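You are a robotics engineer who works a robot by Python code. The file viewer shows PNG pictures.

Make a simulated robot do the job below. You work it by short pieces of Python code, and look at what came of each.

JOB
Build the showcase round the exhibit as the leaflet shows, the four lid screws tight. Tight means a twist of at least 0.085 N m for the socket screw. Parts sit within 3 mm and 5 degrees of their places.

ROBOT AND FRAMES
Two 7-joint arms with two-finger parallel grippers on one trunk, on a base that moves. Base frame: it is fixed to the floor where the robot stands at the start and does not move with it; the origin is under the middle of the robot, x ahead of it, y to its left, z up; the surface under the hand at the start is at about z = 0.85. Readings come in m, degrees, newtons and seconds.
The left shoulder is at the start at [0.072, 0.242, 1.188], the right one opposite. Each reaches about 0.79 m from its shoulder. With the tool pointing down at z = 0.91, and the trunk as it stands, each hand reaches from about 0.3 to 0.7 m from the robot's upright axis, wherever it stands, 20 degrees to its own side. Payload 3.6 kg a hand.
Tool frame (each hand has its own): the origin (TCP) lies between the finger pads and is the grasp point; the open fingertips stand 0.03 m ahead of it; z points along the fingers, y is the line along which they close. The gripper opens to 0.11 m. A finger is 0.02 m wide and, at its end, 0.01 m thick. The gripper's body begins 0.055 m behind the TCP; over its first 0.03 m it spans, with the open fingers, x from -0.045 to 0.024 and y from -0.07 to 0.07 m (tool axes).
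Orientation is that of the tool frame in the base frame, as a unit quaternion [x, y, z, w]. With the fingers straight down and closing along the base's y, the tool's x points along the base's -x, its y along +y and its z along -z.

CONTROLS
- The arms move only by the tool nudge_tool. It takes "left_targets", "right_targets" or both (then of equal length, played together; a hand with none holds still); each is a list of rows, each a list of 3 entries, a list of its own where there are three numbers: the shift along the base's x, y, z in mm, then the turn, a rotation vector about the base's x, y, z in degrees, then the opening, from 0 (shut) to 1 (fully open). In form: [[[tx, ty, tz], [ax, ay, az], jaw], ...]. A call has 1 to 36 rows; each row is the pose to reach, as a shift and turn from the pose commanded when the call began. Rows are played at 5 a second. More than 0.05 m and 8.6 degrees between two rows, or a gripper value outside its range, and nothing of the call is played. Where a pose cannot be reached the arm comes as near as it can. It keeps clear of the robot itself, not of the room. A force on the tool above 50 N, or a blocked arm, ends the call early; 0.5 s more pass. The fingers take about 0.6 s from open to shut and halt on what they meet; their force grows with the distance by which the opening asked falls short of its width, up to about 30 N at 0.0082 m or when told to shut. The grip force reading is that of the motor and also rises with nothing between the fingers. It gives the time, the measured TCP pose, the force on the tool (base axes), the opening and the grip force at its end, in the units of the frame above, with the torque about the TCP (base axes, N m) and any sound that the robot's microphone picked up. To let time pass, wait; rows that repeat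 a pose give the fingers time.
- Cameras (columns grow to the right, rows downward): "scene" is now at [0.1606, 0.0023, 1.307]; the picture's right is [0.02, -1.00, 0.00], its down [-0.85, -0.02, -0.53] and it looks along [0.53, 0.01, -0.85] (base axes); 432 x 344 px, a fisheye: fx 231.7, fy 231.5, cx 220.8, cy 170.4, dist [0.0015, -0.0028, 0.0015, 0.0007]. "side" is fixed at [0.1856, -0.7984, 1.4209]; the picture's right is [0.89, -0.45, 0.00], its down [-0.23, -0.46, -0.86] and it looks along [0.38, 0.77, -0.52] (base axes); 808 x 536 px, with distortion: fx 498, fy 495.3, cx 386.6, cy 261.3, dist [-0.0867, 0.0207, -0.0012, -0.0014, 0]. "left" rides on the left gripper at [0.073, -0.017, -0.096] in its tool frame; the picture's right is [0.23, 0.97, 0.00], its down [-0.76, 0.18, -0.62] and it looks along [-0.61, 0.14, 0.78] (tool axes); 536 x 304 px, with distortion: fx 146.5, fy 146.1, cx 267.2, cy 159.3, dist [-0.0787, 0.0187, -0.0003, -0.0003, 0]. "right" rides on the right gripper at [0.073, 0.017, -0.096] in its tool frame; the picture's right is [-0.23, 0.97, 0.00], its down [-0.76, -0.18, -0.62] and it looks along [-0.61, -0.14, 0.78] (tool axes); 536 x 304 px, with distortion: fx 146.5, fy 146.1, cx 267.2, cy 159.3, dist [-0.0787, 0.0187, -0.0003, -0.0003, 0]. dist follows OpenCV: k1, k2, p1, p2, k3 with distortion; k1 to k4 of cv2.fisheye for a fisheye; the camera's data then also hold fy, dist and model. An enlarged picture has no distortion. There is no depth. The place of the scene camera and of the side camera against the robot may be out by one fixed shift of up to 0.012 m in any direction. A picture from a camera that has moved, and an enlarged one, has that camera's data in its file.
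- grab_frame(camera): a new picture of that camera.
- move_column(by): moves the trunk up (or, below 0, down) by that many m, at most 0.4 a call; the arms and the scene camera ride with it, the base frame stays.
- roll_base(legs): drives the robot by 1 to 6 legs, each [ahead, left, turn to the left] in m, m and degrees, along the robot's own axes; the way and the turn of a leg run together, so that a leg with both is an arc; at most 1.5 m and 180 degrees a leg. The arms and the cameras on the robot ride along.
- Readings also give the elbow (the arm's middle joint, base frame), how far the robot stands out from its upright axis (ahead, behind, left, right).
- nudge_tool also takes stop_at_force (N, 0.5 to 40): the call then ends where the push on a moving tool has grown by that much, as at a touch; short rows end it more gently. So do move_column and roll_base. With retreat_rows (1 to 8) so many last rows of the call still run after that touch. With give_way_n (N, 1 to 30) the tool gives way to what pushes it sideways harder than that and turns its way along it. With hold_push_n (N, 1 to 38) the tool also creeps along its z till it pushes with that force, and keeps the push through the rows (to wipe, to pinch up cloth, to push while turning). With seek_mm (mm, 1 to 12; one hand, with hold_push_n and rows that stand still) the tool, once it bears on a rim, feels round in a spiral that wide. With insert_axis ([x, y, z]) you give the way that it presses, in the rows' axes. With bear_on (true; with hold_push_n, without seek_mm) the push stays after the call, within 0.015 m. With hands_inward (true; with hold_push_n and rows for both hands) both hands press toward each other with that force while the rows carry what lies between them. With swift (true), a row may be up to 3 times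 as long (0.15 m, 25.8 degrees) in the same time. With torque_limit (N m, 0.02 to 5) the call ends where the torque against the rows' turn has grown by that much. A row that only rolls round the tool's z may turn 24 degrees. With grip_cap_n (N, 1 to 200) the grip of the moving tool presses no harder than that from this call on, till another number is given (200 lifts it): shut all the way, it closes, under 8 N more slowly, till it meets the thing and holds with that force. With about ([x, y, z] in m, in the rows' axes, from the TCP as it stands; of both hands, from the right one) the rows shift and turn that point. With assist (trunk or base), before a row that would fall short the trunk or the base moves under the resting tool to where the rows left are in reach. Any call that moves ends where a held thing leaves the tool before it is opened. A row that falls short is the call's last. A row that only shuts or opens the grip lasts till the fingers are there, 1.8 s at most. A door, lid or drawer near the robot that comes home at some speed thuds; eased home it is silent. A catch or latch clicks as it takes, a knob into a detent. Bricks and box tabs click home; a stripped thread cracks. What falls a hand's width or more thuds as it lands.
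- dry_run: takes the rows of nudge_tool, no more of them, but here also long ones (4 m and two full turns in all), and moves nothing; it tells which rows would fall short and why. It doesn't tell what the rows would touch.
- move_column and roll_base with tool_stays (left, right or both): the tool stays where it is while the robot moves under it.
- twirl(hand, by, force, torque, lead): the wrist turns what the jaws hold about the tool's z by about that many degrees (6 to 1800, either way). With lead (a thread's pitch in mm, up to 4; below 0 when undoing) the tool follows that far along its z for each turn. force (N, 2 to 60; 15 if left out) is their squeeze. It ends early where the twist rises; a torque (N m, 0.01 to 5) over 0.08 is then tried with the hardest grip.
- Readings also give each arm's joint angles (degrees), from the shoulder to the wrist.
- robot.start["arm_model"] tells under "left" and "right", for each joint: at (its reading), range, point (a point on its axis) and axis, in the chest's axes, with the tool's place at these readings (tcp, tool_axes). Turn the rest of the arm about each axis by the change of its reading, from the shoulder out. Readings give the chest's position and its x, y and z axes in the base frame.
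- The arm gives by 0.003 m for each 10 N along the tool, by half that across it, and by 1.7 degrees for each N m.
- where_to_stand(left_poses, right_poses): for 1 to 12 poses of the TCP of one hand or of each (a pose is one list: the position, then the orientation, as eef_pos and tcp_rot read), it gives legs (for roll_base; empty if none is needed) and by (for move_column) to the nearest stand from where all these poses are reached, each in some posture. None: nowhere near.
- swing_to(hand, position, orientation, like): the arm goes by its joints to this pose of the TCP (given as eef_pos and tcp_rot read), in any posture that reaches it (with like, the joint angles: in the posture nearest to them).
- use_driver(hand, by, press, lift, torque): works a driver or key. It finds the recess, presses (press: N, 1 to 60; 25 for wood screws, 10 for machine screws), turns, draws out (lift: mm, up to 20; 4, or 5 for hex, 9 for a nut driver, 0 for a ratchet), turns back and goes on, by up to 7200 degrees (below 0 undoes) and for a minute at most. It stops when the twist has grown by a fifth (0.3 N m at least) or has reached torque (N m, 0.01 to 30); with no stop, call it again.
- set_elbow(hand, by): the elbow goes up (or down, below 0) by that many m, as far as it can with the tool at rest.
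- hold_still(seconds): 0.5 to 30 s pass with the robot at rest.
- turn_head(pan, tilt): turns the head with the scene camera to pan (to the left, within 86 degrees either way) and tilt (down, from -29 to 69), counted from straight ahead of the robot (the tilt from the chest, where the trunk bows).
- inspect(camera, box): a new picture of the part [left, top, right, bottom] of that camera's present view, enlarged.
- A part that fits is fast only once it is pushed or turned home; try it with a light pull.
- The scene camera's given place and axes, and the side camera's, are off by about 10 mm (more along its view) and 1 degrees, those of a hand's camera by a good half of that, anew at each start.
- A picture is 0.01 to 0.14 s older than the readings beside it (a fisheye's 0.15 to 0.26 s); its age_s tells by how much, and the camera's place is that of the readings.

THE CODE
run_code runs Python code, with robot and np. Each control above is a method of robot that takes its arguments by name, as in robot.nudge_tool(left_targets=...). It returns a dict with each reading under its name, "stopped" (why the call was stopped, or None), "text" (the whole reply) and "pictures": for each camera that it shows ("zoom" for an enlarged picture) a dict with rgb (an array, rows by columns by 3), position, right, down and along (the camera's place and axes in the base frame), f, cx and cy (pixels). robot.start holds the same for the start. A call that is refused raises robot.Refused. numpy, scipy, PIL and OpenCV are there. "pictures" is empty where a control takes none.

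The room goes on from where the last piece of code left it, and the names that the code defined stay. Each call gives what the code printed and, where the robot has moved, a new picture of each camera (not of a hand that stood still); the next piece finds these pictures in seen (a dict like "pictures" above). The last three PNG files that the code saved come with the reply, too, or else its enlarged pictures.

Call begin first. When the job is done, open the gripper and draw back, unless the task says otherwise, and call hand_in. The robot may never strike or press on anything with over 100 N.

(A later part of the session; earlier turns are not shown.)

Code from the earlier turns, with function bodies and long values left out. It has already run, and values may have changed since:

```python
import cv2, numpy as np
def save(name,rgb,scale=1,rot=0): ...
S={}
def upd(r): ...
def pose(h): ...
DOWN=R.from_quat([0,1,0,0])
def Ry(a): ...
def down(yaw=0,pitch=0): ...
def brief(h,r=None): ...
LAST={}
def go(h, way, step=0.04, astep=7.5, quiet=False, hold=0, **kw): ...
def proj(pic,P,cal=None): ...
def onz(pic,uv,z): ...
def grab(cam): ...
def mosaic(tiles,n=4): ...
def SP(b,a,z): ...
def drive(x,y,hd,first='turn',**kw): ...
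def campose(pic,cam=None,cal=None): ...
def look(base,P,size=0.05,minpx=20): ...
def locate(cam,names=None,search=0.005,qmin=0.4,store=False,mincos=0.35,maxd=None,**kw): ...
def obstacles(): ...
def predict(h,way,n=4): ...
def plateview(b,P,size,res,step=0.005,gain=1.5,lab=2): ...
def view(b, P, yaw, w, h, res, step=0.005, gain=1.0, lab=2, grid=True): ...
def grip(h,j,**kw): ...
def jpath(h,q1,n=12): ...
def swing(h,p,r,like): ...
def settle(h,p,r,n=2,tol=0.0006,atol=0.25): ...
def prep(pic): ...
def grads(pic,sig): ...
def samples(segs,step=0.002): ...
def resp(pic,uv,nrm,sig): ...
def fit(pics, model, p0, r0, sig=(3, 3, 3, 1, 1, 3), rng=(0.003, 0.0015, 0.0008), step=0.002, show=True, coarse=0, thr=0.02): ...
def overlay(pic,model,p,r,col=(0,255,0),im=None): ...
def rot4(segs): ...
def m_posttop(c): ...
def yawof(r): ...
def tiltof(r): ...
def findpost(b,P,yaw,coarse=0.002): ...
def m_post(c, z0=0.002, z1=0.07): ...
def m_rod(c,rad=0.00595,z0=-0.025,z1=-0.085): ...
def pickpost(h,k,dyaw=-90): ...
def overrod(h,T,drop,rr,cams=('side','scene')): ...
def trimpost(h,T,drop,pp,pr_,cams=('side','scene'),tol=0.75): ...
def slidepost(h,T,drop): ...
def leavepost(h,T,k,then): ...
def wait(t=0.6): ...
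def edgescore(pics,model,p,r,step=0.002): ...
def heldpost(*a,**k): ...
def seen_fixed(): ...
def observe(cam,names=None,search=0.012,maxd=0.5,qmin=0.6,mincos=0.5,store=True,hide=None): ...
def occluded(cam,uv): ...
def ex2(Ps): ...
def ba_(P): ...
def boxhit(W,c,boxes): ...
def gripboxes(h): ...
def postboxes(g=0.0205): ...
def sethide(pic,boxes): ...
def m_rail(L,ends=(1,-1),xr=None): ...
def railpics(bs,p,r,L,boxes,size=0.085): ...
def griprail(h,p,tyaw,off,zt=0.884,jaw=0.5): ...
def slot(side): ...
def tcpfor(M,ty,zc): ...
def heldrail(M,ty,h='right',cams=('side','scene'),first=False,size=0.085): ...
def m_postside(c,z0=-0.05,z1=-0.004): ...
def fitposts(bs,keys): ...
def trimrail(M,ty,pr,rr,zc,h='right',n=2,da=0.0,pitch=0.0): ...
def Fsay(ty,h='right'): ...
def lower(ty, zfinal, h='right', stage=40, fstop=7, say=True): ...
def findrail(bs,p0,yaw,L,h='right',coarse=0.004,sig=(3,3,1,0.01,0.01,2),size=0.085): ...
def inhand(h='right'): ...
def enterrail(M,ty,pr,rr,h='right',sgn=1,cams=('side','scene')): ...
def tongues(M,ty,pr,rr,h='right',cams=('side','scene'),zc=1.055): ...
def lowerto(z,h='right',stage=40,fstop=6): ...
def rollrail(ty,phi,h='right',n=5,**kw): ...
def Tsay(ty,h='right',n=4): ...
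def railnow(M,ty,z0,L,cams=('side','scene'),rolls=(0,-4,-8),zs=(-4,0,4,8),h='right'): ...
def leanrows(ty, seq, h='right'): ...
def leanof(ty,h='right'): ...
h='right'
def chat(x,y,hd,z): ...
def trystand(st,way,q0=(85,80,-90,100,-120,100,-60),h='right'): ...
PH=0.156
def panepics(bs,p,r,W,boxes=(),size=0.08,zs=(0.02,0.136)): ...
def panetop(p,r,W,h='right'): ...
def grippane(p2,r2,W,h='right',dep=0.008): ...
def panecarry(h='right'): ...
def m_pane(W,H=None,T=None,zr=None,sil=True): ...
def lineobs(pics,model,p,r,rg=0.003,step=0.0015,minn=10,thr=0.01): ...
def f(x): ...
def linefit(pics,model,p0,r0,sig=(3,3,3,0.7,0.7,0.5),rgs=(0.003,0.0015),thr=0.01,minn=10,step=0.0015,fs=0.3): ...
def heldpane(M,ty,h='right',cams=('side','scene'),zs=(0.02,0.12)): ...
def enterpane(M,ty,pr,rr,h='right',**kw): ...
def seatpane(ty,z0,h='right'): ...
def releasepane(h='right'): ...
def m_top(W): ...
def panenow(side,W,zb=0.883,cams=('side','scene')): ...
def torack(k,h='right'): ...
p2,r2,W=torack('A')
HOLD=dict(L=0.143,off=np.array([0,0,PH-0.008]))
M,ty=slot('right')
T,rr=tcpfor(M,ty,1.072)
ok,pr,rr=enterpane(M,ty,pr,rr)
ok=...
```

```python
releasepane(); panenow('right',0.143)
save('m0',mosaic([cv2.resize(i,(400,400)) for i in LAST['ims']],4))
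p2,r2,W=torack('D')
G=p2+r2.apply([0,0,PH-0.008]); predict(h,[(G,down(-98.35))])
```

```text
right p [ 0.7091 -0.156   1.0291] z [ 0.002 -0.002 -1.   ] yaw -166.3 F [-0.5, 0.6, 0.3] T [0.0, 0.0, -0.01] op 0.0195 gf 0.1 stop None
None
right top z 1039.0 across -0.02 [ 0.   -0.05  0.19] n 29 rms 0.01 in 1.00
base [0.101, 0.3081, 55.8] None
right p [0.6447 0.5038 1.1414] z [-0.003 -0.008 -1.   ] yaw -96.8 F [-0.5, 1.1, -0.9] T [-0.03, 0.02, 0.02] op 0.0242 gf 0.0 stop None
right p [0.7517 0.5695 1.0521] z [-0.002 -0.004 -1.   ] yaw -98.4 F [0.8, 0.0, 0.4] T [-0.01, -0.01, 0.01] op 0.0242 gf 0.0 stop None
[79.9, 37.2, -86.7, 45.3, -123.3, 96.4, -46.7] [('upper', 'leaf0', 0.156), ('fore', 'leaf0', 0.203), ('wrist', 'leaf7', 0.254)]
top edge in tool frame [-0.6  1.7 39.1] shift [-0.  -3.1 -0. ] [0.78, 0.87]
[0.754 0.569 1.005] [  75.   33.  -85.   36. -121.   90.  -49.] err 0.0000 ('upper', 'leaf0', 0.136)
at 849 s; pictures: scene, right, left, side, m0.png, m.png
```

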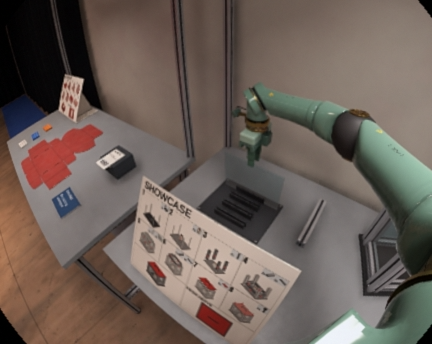

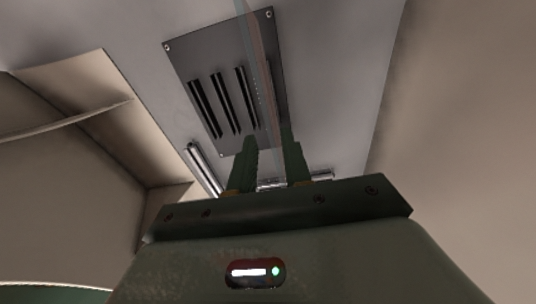

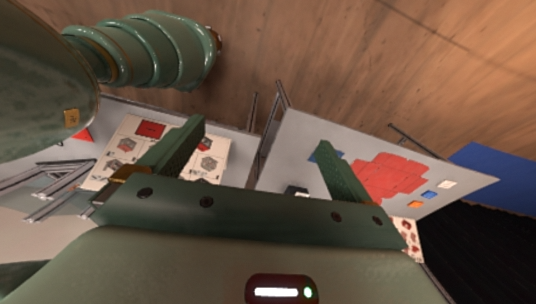

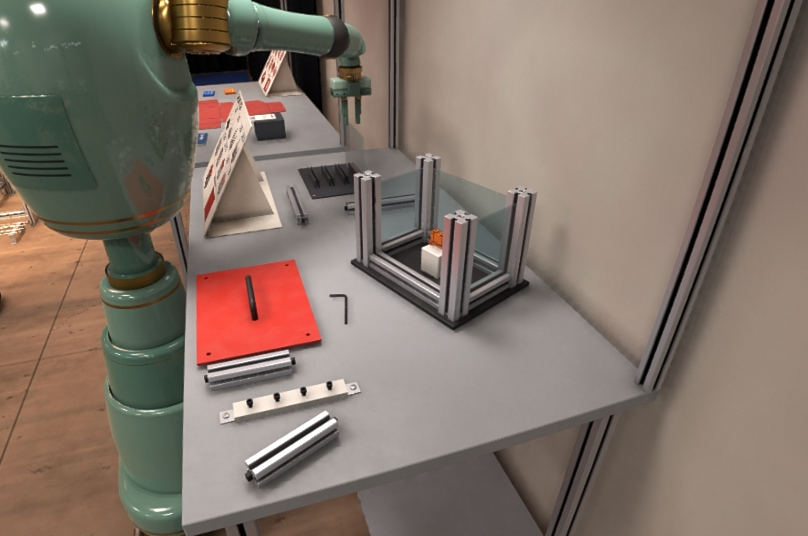

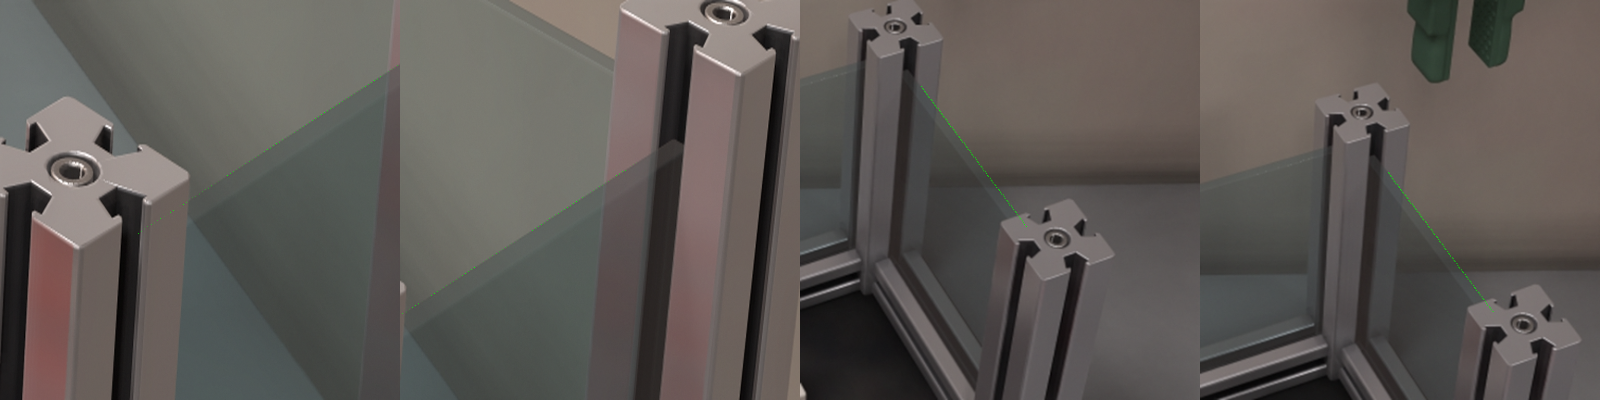

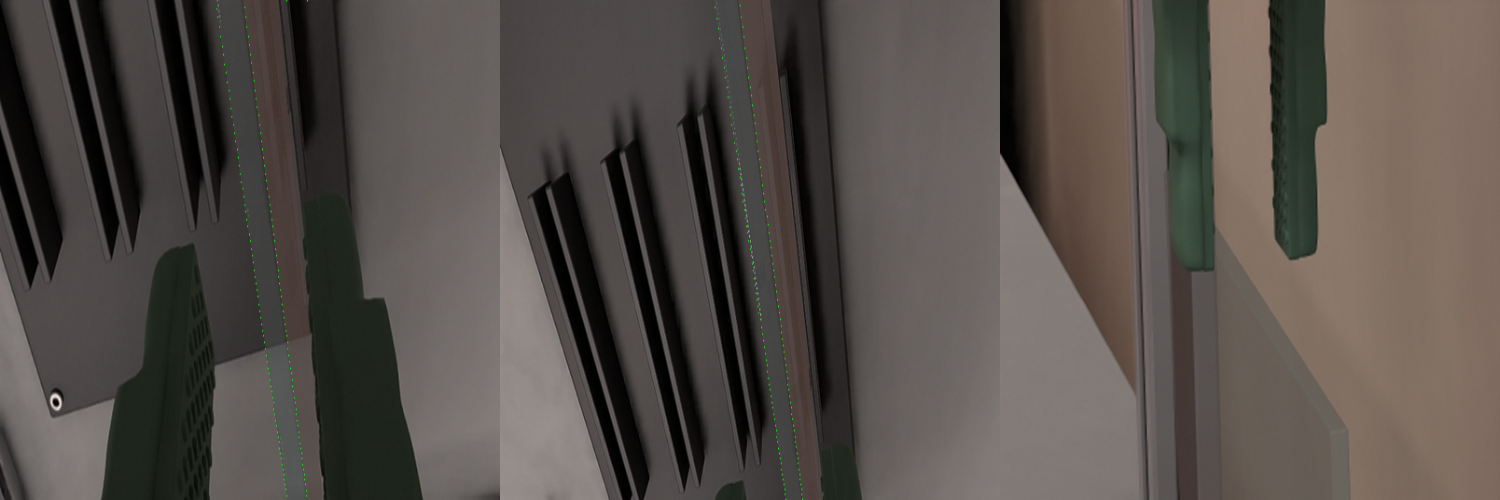

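```python
G,rr=grippane(p2,r2,W)
panecarry()
HOLD=dict(L=0.223,off=np.array([0,0,PH-0.008]))
drive(0.068,0.06,25)
upd(robot.turn_head(pan=-35,tilt=42))
M,ty=slot('near'); print(ty)
T,rr=tcpfor(M,ty,1.072); predict(h,[(T,rr),(T-[0,0,0.19],rr)])
go(h,[(T+[0,0,0.03],rr),(T,rr)],step=0.025); print(S['right_joint angles'])
VERB=True; pr,rr=heldpane(M,ty); VERB=False
save('m',mosaic([cv2.resize(i,(380,380)) for i in LAST['ims']],4))
```

```text
right p [0.7548 0.5677 1.0046] z [ 0.035 -0.007 -0.999] yaw -98.8 F [0.7, -0.7, -1.0] T [-0.01, 0.0, 0.03] op 0.0242 gf 0.1 stop None
off [ 1.1 -1.2  0. ]
right p [0.7539 0.5678 1.0042] z [ 0.025 -0.005 -1.   ] yaw -98.4 F [-3.0, 0.8, 1.2] T [-0.05, 0.39, 0.11] op 0.0056 gf 29.9 stop None
F along/across/up [ 0.13  2.67 -0.19] T [ 0.37 -0.    0.11]
None
F along/across/up [-0.24 -0.15 -2.53] T [ 0.03 -0.01  0.  ]
right p [0.7545 0.5683 1.0394] z [ 0.035 -0.007 -0.999] yaw -98.8 F [0.6, -0.5, -2.6] T [0.01, 0.03, 0.0] op 0.0056 gf 29.8 stop None
right p [0.7545 0.5683 1.1674] z [-0.007  0.002 -1.   ] yaw -98.5 F [-1.0, -0.3, -2.3] T [-0.01, 0.0, 0.0] op 0.0056 gf 29.7 stop None
right p [0.6589 0.3309 1.252 ] z [-0.006  0.    -1.   ] yaw -98.5 F [0.7, -0.2, -2.4] T [0.01, 0.0, 0.0] op 0.0056 gf 29.8 stop None
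[99.1, 89.6, -99.6, 115.4, -124.7, 107.7, -34.0]
base [0.0651, 0.0644, 25.0] None
-76.30434076493148
[ 0.602 -0.053  1.22 ] [  95.   60. -102.  102. -120.   97.  -66.] err 0.0000 ('wrist', 'NR', 0.219)
[ 0.602 -0.053  1.03 ] [  70.   51. -103.   86. -122.   71.  -59.] err 0.0000 ('wrist', 'NL', 0.075)
right p [ 0.6011 -0.0541  1.2199] z [-0.003  0.002 -1.   ] yaw -76.2 F [-0.1, -0.1, -3.0] T [-0.06, 0.03, -0.01] op 0.0056 gf 29.8 stop None
[92.6, 60.6, -99.5, 102.3, -120.7, 98.5, -67.1]
scene view shift [ 0.77 -0.56  0.97] turn [ 0.1   0.13 -0.  ] ['lid1 0.09', 'lid2 0.23', 'tNL 0.52', 'tFL 0.08', 'tNR 0.20']
along -3.69 across 0.40 (ends 0.51 0.30) z 1071.2 | roll -0.03 pitch 0.32 yaw 0.05 | vs read [-4.1  1.  -0.7] [-0.05  0.16  0.1 ] n 91 rms 0.18 in 0.96
at 872 s; pictures: scene, right, left, side, m.png
```

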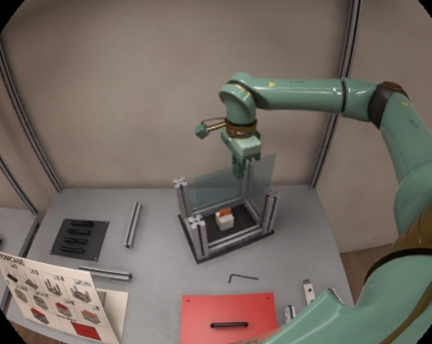

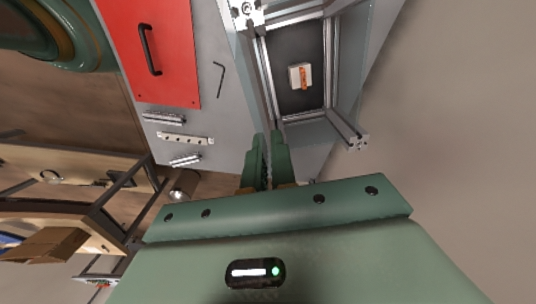

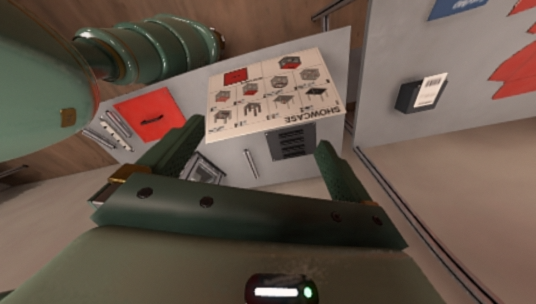

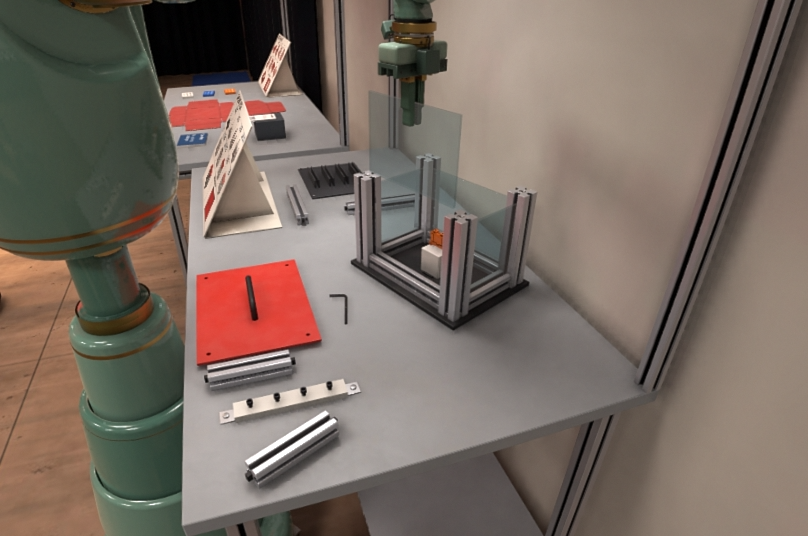

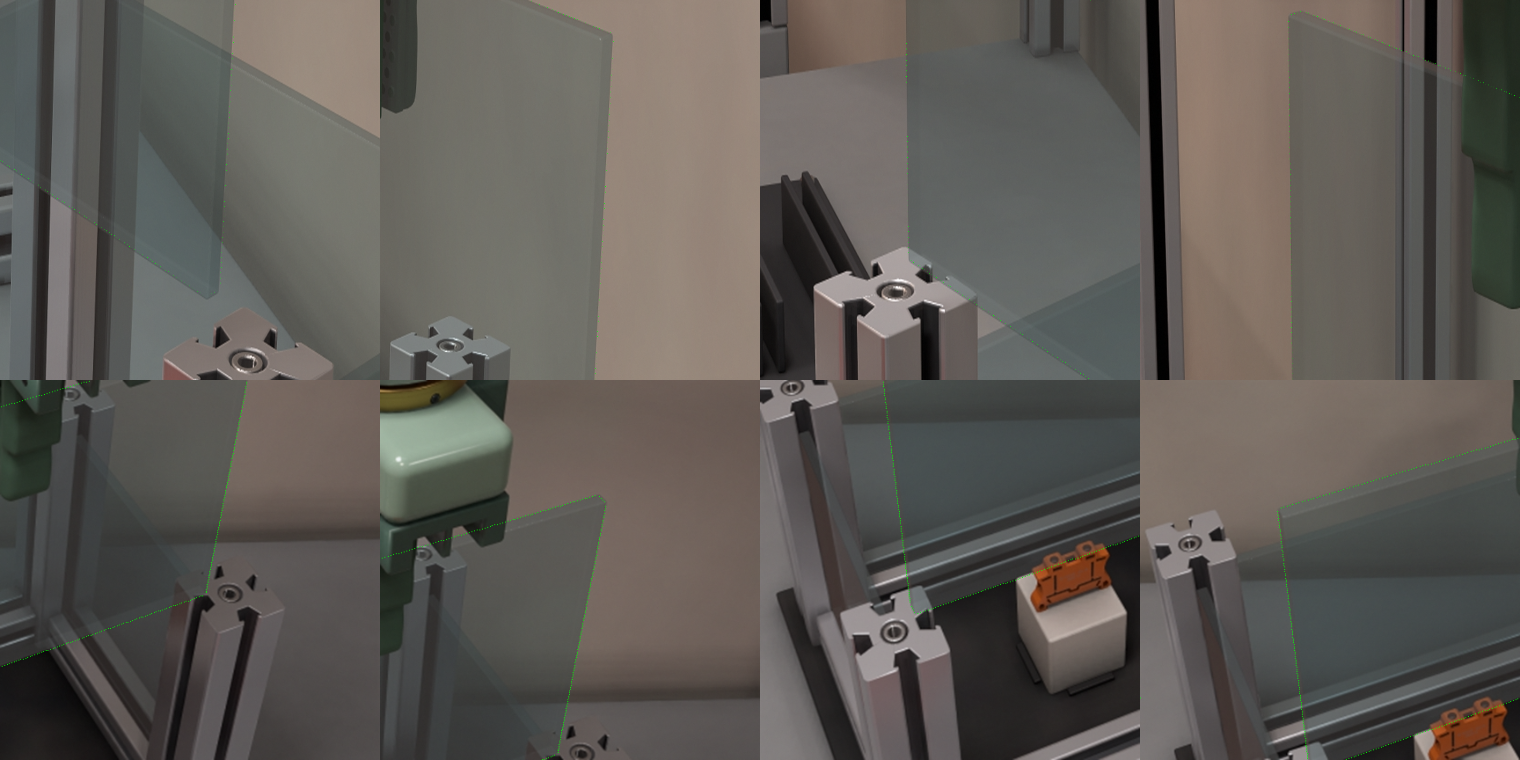

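```python
HOLD['off']=HOLD['off']+DOWN.apply([-0.0035,0.0007,0])
ok,pr,rr=enterpane(M,ty,pr,rr); print(ok)
save('m',mosaic([cv2.resize(i,(500,500)) for i in [LAST['pics'][i]['rgb'] for i in(0,2,4,6)]],2))
if ok:
    z0=pose(h)[0][2]-pr[2]
    ok=lowerto(z0+0.897,fstop=5); print(ok)
    if ok: zb=seatpane(ty,z0)
```

```text
along 0.81 across 0.60 (ends 0.60 0.61) z 1066.3 | roll 0.25 pitch -0.32 yaw -0.00 | vs read [ 1.5  0.1 -0.8] [0.13 0.03 0.14] n 91 rms 0.13 in 0.86
F along/across/up [ 0.04  0.15 -2.24] T [-0.04 -0.01 -0.02]
along 1.04 across 1.06 (ends 1.16 0.96) z 1047.9 | roll 0.43 pitch -0.36 yaw 0.05 | vs read [-0.3 -0.7 -0.8] [0.24 0.07 0.1 ] n 85 rms 0.09 in 0.89
None
True
z 1.1564 F before [ 0.1  0.  -2.6] [88.4, 59.3, -104.1, 100.4, -120.8, 88.7, -62.6] 
z 1.1159 F before [ 0.2  0.2 -2.6] [83.1, 57.5, -104.3, 97.3, -121.5, 83.2, -60.9] 
z 1.0764 F before [-0.1 -0.  -2.1] [77.9, 55.4, -104.4, 93.5, -122.1, 77.8, -59.2] 
z 1.0452 F before [-0.   0.2 -2.7] [73.9, 53.2, -104.3, 89.7, -122.2, 73.7, -58.4] 
True
F along/across/up [-0.23  0.24 -2.16] T [-0.03 -0.01 -0.03]
F along/across/up [ 0.05  0.06 -1.76] T [-0.03  0.01  0.  ]
bottom at 0.8823 True
at 898 s; pictures: scene, right, side, m.png
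```

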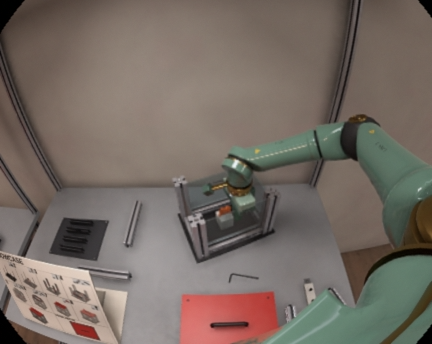

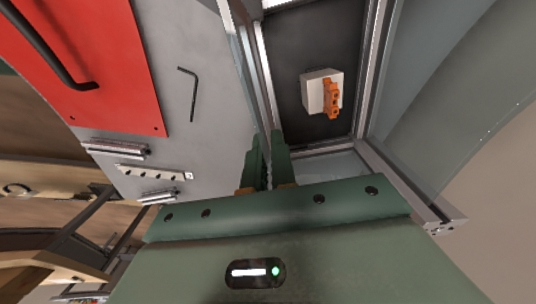

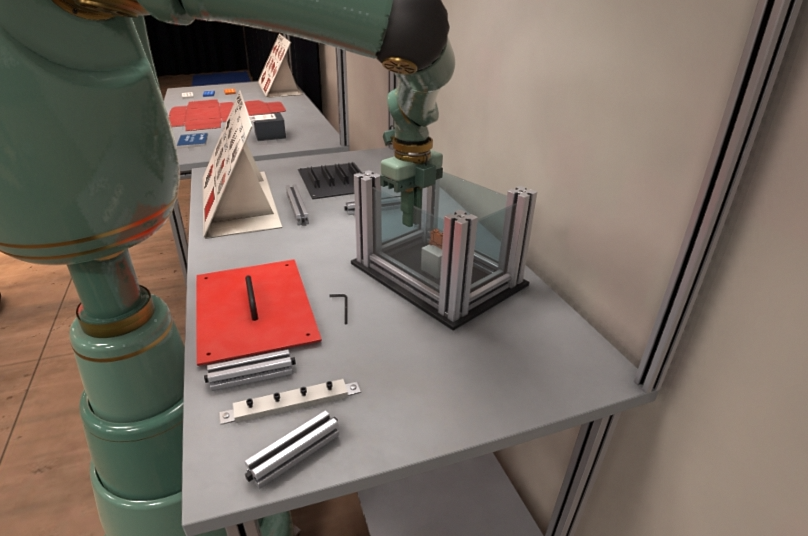

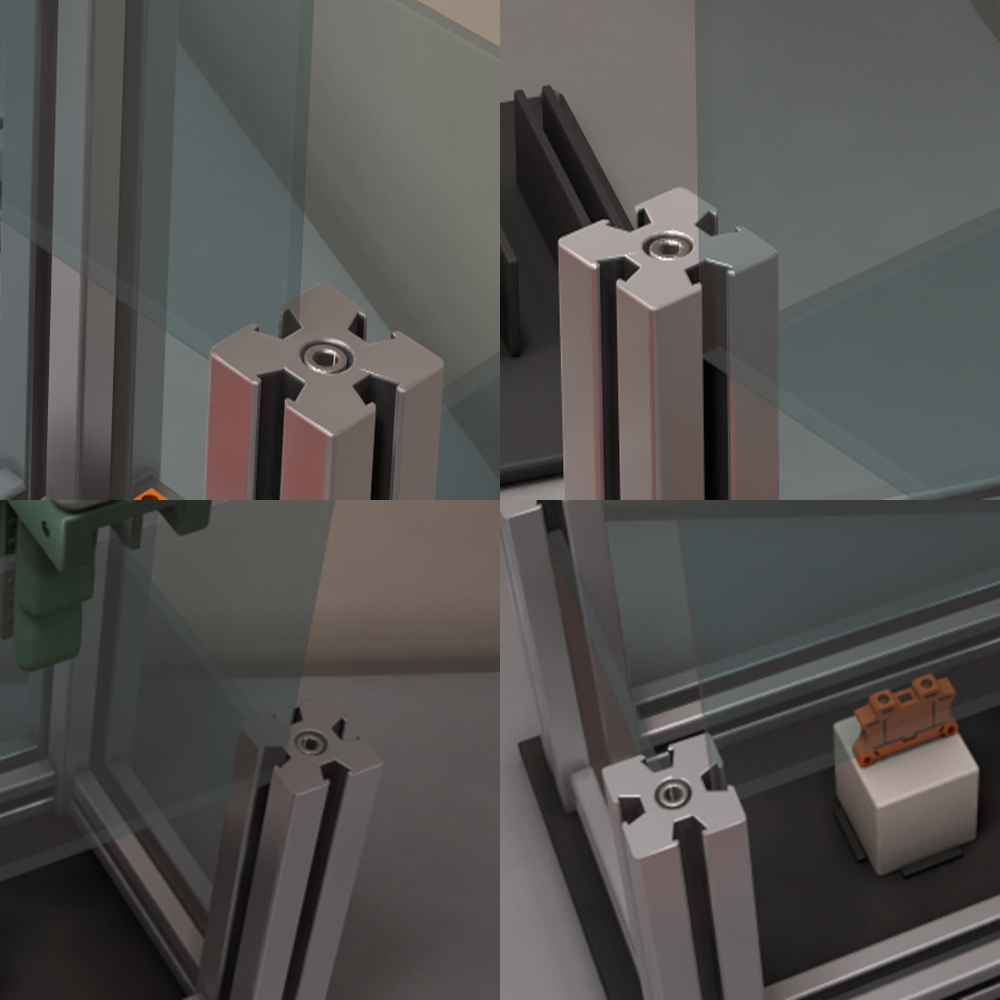

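```python
releasepane(); PTOP={}
for sd,W in(('near',0.223),('far',0.223),('left',0.143),('right',0.143)): PTOP[sd]=panenow(sd,W)
b=grab('side'); save('z',look(b,SP(0,0,0.96),0.4)['rgb'])
for st in[(0.06,0.02,0,1.40),(0.06,0.02,15,1.40),(0.0,0.02,15,1.40),(-0.03,0.0,10,1.36)]:
    trystand(st,[((0.33,-0.25,1.10),down(-120)),((0.255,-0.163,0.894),down(171.3)),((0.269,-0.336,0.894),down(-163.5))],q0=(70,70,-90,110,-120,80,-20))
```

```text
right p [ 0.6015 -0.055   1.0325] z [-0.   -0.01 -1.  ] yaw -76.4 F [0.2, 0.0, 0.0] T [-0.03, 0.0, -0.01] op 0.0197 gf 0.0 stop None
None
near top z 1039.0 across 0.81 [-0.   -0.07 -0.08] n 44 rms 0.09 in 0.98
far top z 1038.7 across 1.16 [-0.   -0.03 -0.1 ] n 43 rms 0.02 in 1.00
left top z 1038.7 across 0.94 [-0.    0.13  0.45] n 28 rms 0.01 in 1.00
right top z 1038.9 across -0.17 [ 0.   -0.01  0.14] n 27 rms 0.02 in 1.00
(0.06, 0.02, 0, 1.4)
    [73, 71, -97, 139, -141, 95, -18] e0.000 ('wrist', 'NR', 0.271)
    [73, 28, -144, 117, -161, 60, 112] e0.005 ('fore', 'NR', 0.277)
    [74, 62, -144, 113, -156, 43, 57] e0.000 ('fore', 'NR', 0.319)
(0.06, 0.02, 15, 1.4)
    [29, 91, -59, 141, -133, 84, -16] e0.033 ('wrist', 'NR', 0.24)
    [69, 38, -144, 121, -161, 59, 119] e0.027 ('fore', 'NR', 0.231)
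    [-46, 67, -15, 117, -161, 56, 25] e0.004 ('fore', 'NR', 0.318)
(0.0, 0.02, 15, 1.4)
    [68, 88, -93, 139, -137, 87, -16] e0.000 ('wrist', 'NR', 0.271)
    [71, 43, -141, 118, -161, 57, 113] e0.006 ('fore', 'NR', 0.276)
    [72, 74, -144, 112, -157, 37, 64] e0.000 ('fore', 'NR', 0.319)
(-0.03, 0.0, 10, 1.36)
    [79, 75, -91, 132, -132, 99, -22] e0.000 ('wrist', 'NR', 0.271)
    [49, 51, -100, 119, -161, 82, 76] e0.000 ('fore', 'NR', 0.299)
    [51, 77, -104, 115, -145, 57, 34] e0.000 ('fore', 'NR', 0.319)
at 903 s; pictures: scene, right, side, z.png
```

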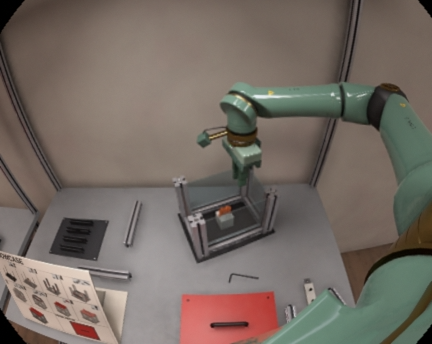

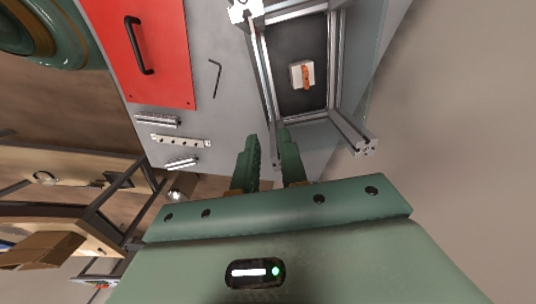

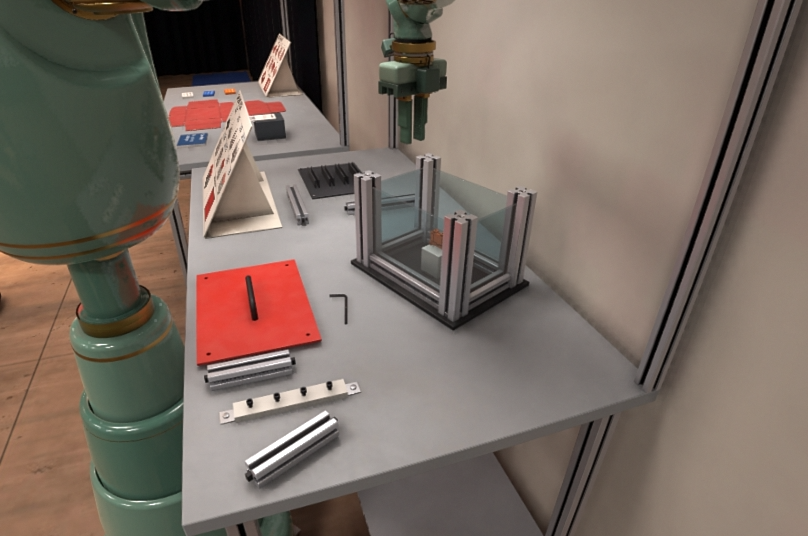

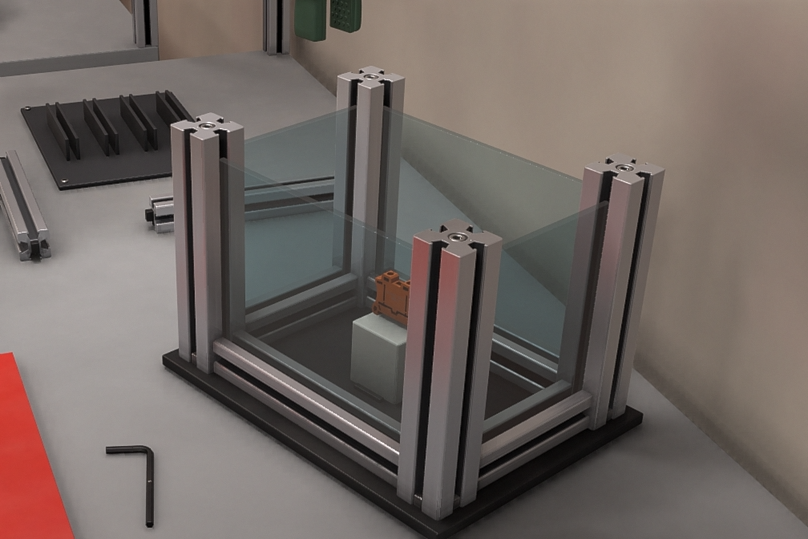

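```python
def ring(pic,c,r,z,col,im):
    th=np.linspace(0,2*np.pi,400); W_=np.stack([c[0]+r*np.cos(th),c[1]+r*np.sin(th),np.full(400,z)],1); pc_,Rc=campose(pic); d=W_-pc_
    W_=W_[(d@Rc[:,2])/np.linalg.norm(d,axis=1)>0.42]
    for u,v in proj(pic,W_):
        if 0<=u<im.shape[1]-1 and 0<=v<im.shape[0]-1: im[int(v),int(u)]=col
    return im
ims=[]
for c in('left','right'):
    b=grab(c); im=b['rgb'].copy()
    ring(b,(-0.14,0),0.45,0,(0,255,0),im); ring(b,(-0.14,0),0.8,0,(255,255,0),im); ims.append(im)
save('z',np.vstack(ims),2)
for st in[(-0.12,0.0,10,1.36),(-0.12,0.0,25,1.36),(-0.16,0.0,15,1.36)]:
    trystand(st,[((0.33,-0.25,1.10),down(-120)),((0.255,-0.163,0.884),down(171.3)),((0.269,-0.336,0.884),down(-163.5))],q0=(70,70,-90,110,-120,80,-20))
```

```text
(-0.12, 0.0, 10, 1.36)
    [84, 66, -93, 112, -127, 98, -33] e0.000 ('wrist', 'NR', 0.271)
    [56, 46, -99, 102, -146, 75, 64] e0.000 ('fore', 'NR', 0.299)
    [49, 68, -92, 98, -132, 61, 16] e0.000 ('fore', 'NR', 0.319)
(-0.12, 0.0, 25, 1.36)
    [74, 91, -87, 125, -126, 93, -28] e0.000 ('wrist', 'NR', 0.271)
    [43, 64, -91, 113, -152, 71, 76] e0.000 ('fore', 'NR', 0.299)
    [40, 84, -96, 106, -132, 44, 34] e0.000 ('fore', 'NR', 0.319)
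(-0.16, 0.0, 15, 1.36)
    [79, 69, -87, 107, -128, 100, -37] e0.000 ('wrist', 'NR', 0.271)
    [50, 50, -89, 99, -145, 76, 58] e0.000 ('fore', 'NR', 0.299)
    [45, 70, -86, 93, -128, 60, 13] e0.000 ('fore', 'NR', 0.319)
at 903 s; pictures: z.png
```

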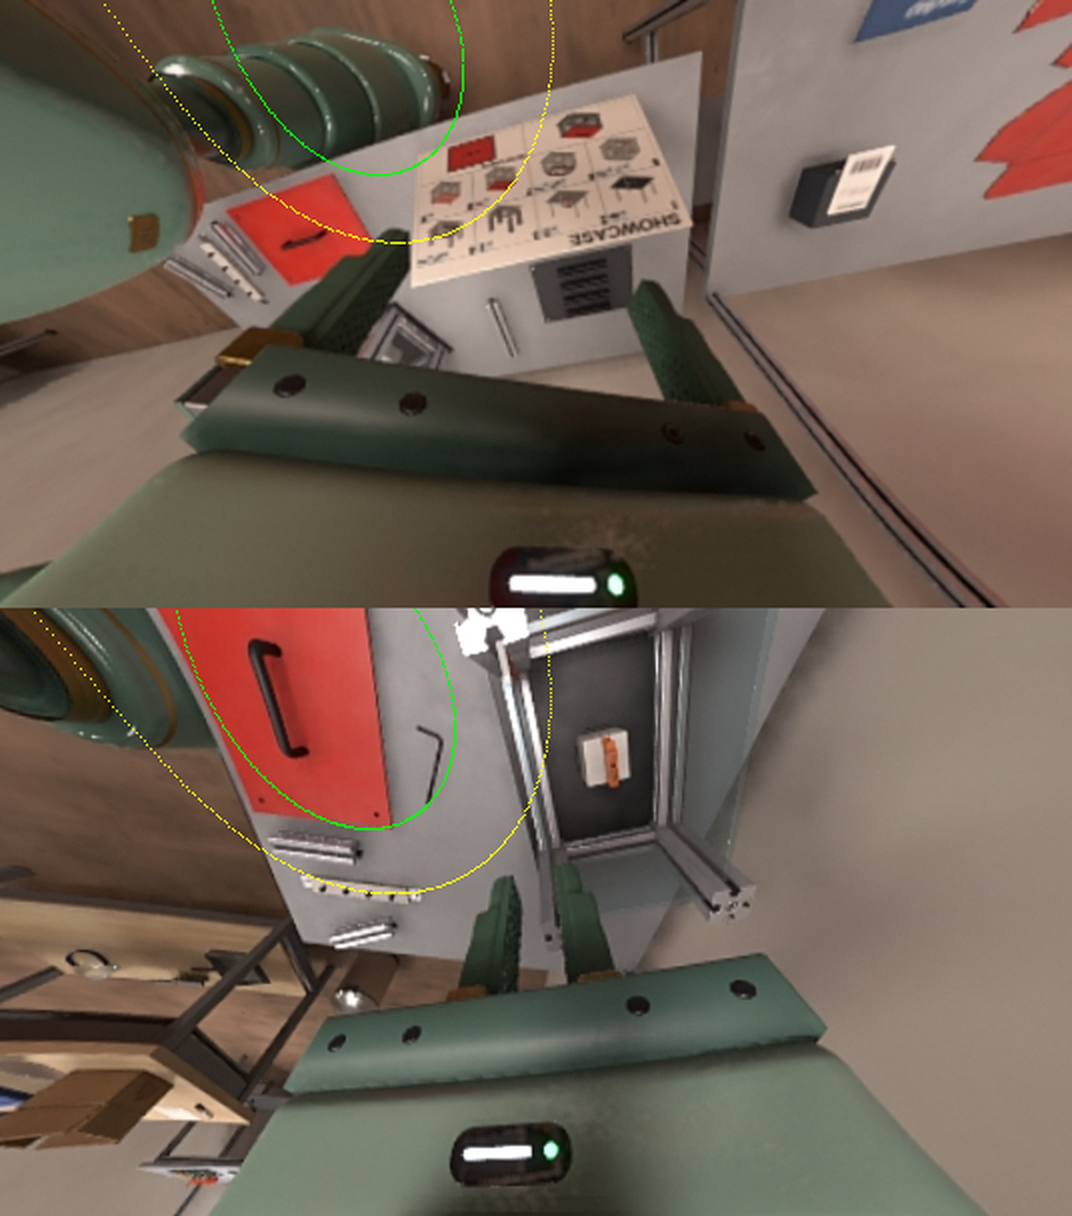

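```python
upd(robot.turn_head(pan=86,tilt=40)); wait(0.5); b=grab('scene'); im=b['rgb'].copy()
ring(b,(-0.14,0),0.45,0,(0,255,0),im); ring(b,(-0.14,0),0.8,0,(255,255,0),im)
upd(robot.turn_head(pan=-86,tilt=40)); wait(0.5); b=grab('scene'); im2=b['rgb'].copy()
ring(b,(-0.14,0),0.45,0,(0,255,0),im2); ring(b,(-0.14,0),0.8,0,(255,255,0),im2)
save('z',np.hstack([im,im2]),1.8)
upd(robot.turn_head(pan=-30,tilt=48))
```

```text
at 911 s; pictures: scene, side, z.png
```

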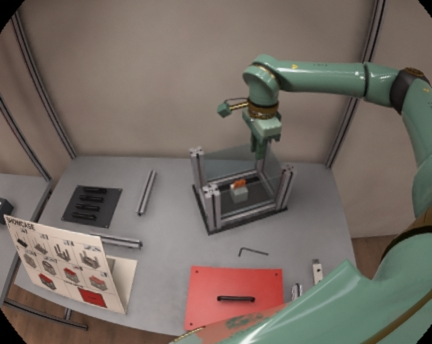

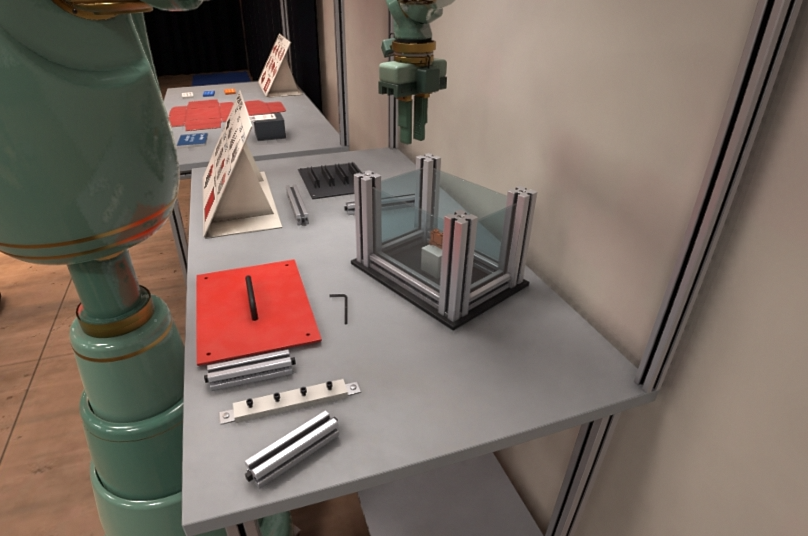

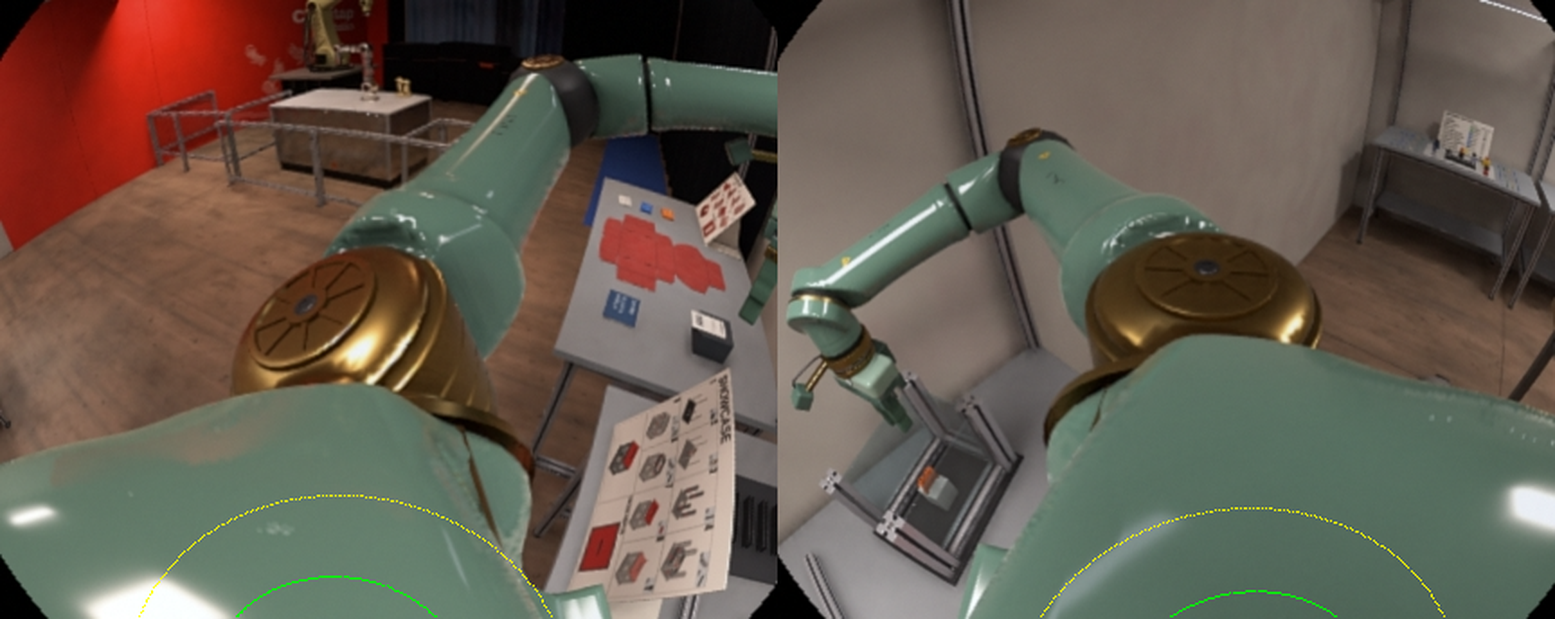

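```python
b=grab('right')
for uv in[(145,152),(0,143),(60,150)]: print([np.round(onz(b,uv,z),2) for z in(0,0.25)])
for uv in[(78,220),(0,219)]: print(np.round(onz(b,uv,0.85),2))
```

```text
[array([-0.78, -0.92,  0.  ]), array([-0.51, -0.74,  0.25])]
[array([-2.25, -0.82,  0.  ]), array([-1.7 , -0.66,  0.25])]
[array([-1.79, -0.9 ,  0.  ]), array([-1.33, -0.72,  0.25])]
[-0.63 -0.86  0.85]
[-0.99 -0.81  0.85]
at 911 s; pictures: none, as the robot has not moved
```

```python
drive(-0.12,0.0,10,first='move')
upd(robot.move_column(by=1.37-S['chest position'][2])); upd(robot.turn_head(pan=-25,tilt=52)); brief(h); print(S['right_joint angles'])
go(h,[((0.32,-0.22,1.08),down(-150),0.5),((0.255,-0.163,1.0),down(171.3))],step=0.03); print(S['right_joint angles'],S['right_elbow']); wait(0.5)
bs=[grab('side'),locate('scene',qmin=0.45,sr=0.004,sp=0.002,mincos=0.3),grab('right')]
p,y=findrail(bs,(0.255,-0.163,0.864),-8.7,0.129)
save('m',mosaic([cv2.resize(i,(400,400)) for i in LAST['ims']],3))
```

```text
base [-0.1202, -0.0018, 10.0] None
right p [ 0.3672 -0.2575  1.1195] z [ 0.001 -0.007 -1.   ] yaw -91.5 F [0.0, -0.1, 0.2] T [0.02, 0.01, -0.02] op 0.0197 gf 0.1 stop None
[84.7, 61.7, -92.1, 103.6, -126.4, 99.8, -66.9]
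right p [ 0.2542 -0.1628  1.0001] z [-0.    -0.002 -1.   ] yaw 171.3 F [-0.5, 0.5, 0.3] T [0.01, 0.01, -0.01] op 0.055 gf 0.1 stop None
[54.7, 52.4, -81.9, 118.4, -150.2, 98.3, 55.1] [0.1651, -0.4303, 1.2468]
scene view shift [-1.66  0.65  0.47] turn [-0.03  0.04 -0.03] ['lid1 0.11', 'lid2 0.09', 'lid3 0.07', 'lid4 0.12', 'tFL 0.07', 'tNR 0.20', 'tFR 0.20']
rail [ 254.9 -163.3  864.1] -8.41 [0.97, 0.96, 0.8, 0.85, 0.94, 0.75]
at 921 s; pictures: scene, right, left, side, m.png
```

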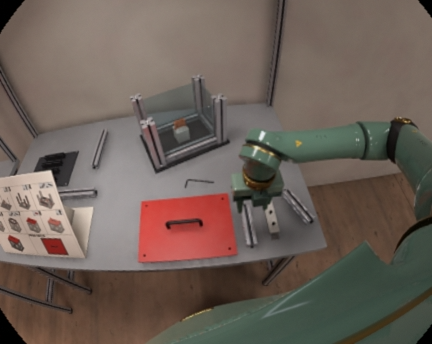

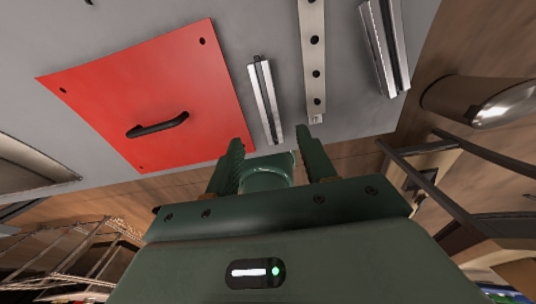

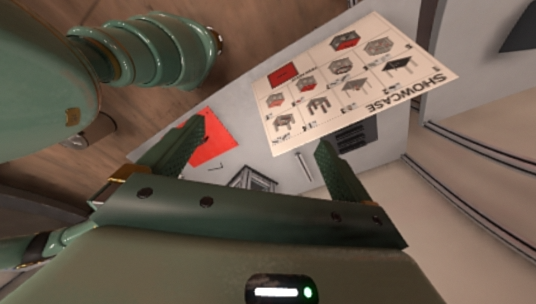

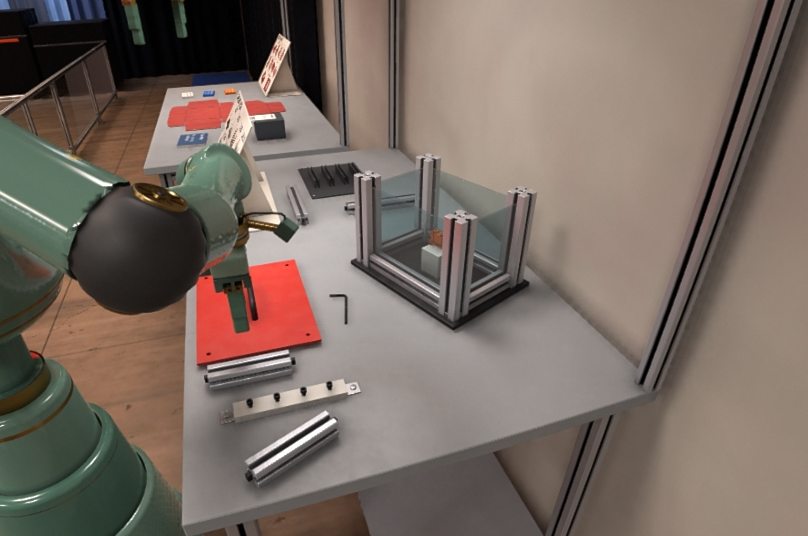

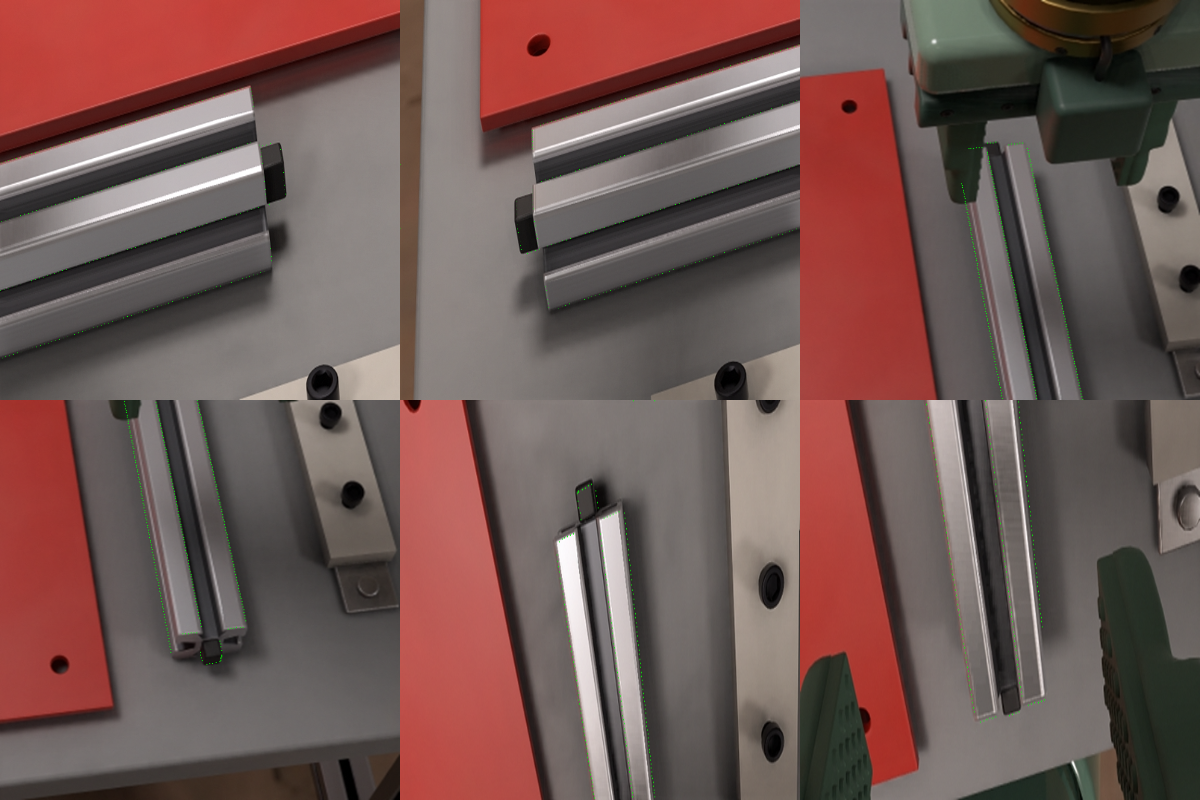

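```python
P,rr=griprail(h,p,y+180,0.0,zt=0.888,jaw=0.43)
HOLD=dict(L=0.129,off=np.array([0,0,0.024]))
go(h,[(P+[0,0,0.10],rr),((0.36,-0.18,1.11),down(180))],step=0.03); print(S['right_joint angles'])
upd(robot.move_column(by=1.43-S['chest position'][2]))
drive(0.066,0.05,28); upd(robot.turn_head(pan=-33,tilt=42)); brief(h)
M,_=slot('left'); ty=_-180
T,rr=tcpfor(M,ty,1.086)
go(h,[(T+[0,0,0.05],rr),(T,rr)],step=0.025); print(S['right_joint angles'])
pr,rr=heldrail(M,ty)
save('m',mosaic([cv2.resize(i,(450,450)) for i in LAST['ims']],2))
```

```text
right p [ 0.2541 -0.1642  0.8888] z [-0.002  0.004 -1.   ] yaw 171.9 F [0.3, 0.7, -0.6] T [-0.02, 0.0, 0.0] op 0.0477 gf 0.0 stop None
[43.2, 45.7, -83.2, 101.7, -153.8, 82.9, 55.5] [('upper', 'NR', 0.466), ('fore', 'NR', 0.3), ('wrist', 'NR', 0.304)]
right p [ 0.254  -0.1648  0.889 ] z [-0.002  0.004 -1.   ] yaw 171.9 F [0.2, 0.6, -0.2] T [0.01, -0.04, 0.01] op 0.0292 gf 30.0 stop None
right p [ 0.2541 -0.1629  0.9184] z [ 0.008 -0.001 -1.   ] yaw 171.7 F [0.0, -0.5, -1.0] T [0.02, 0.03, 0.02] op 0.0292 gf 29.8 stop None
right p [ 0.3614 -0.1798  1.1094] z [-0.002  0.002 -1.   ] yaw 179.7 F [0.4, 0.0, -1.7] T [0.02, 0.01, 0.01] op 0.0292 gf 29.9 stop None
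[73.4, 50.8, -78.8, 103.7, -136.8, 109.0, 27.0]
base [0.07, 0.049, 27.9] None
right p [0.5777 0.0287 1.167 ] z [-0.004 -0.001 -1.   ] yaw -162.3 F [-0.3, 0.2, -1.0] T [-0.01, 0.01, 0.0] op 0.0292 gf 29.9 stop None
right p [0.6551 0.0883 1.1096] z [ 0.002 -0.002 -1.   ] yaw -166.3 F [0.3, 0.5, -2.1] T [-0.03, -0.03, -0.01] op 0.0292 gf 29.7 stop None
[73.4, 32.9, -83.3, 69.5, -133.2, 98.6, 20.7]
along -1.38 across 0.78 z 1084.0 | roll 0.22 pitch 0.26 yaw -0.04 | vs read [-0.5  0.7 -1.4] [0.94, 0.87, 1.0, 1.0]
at 937 s; pictures: scene, right, left, side, m.png
```

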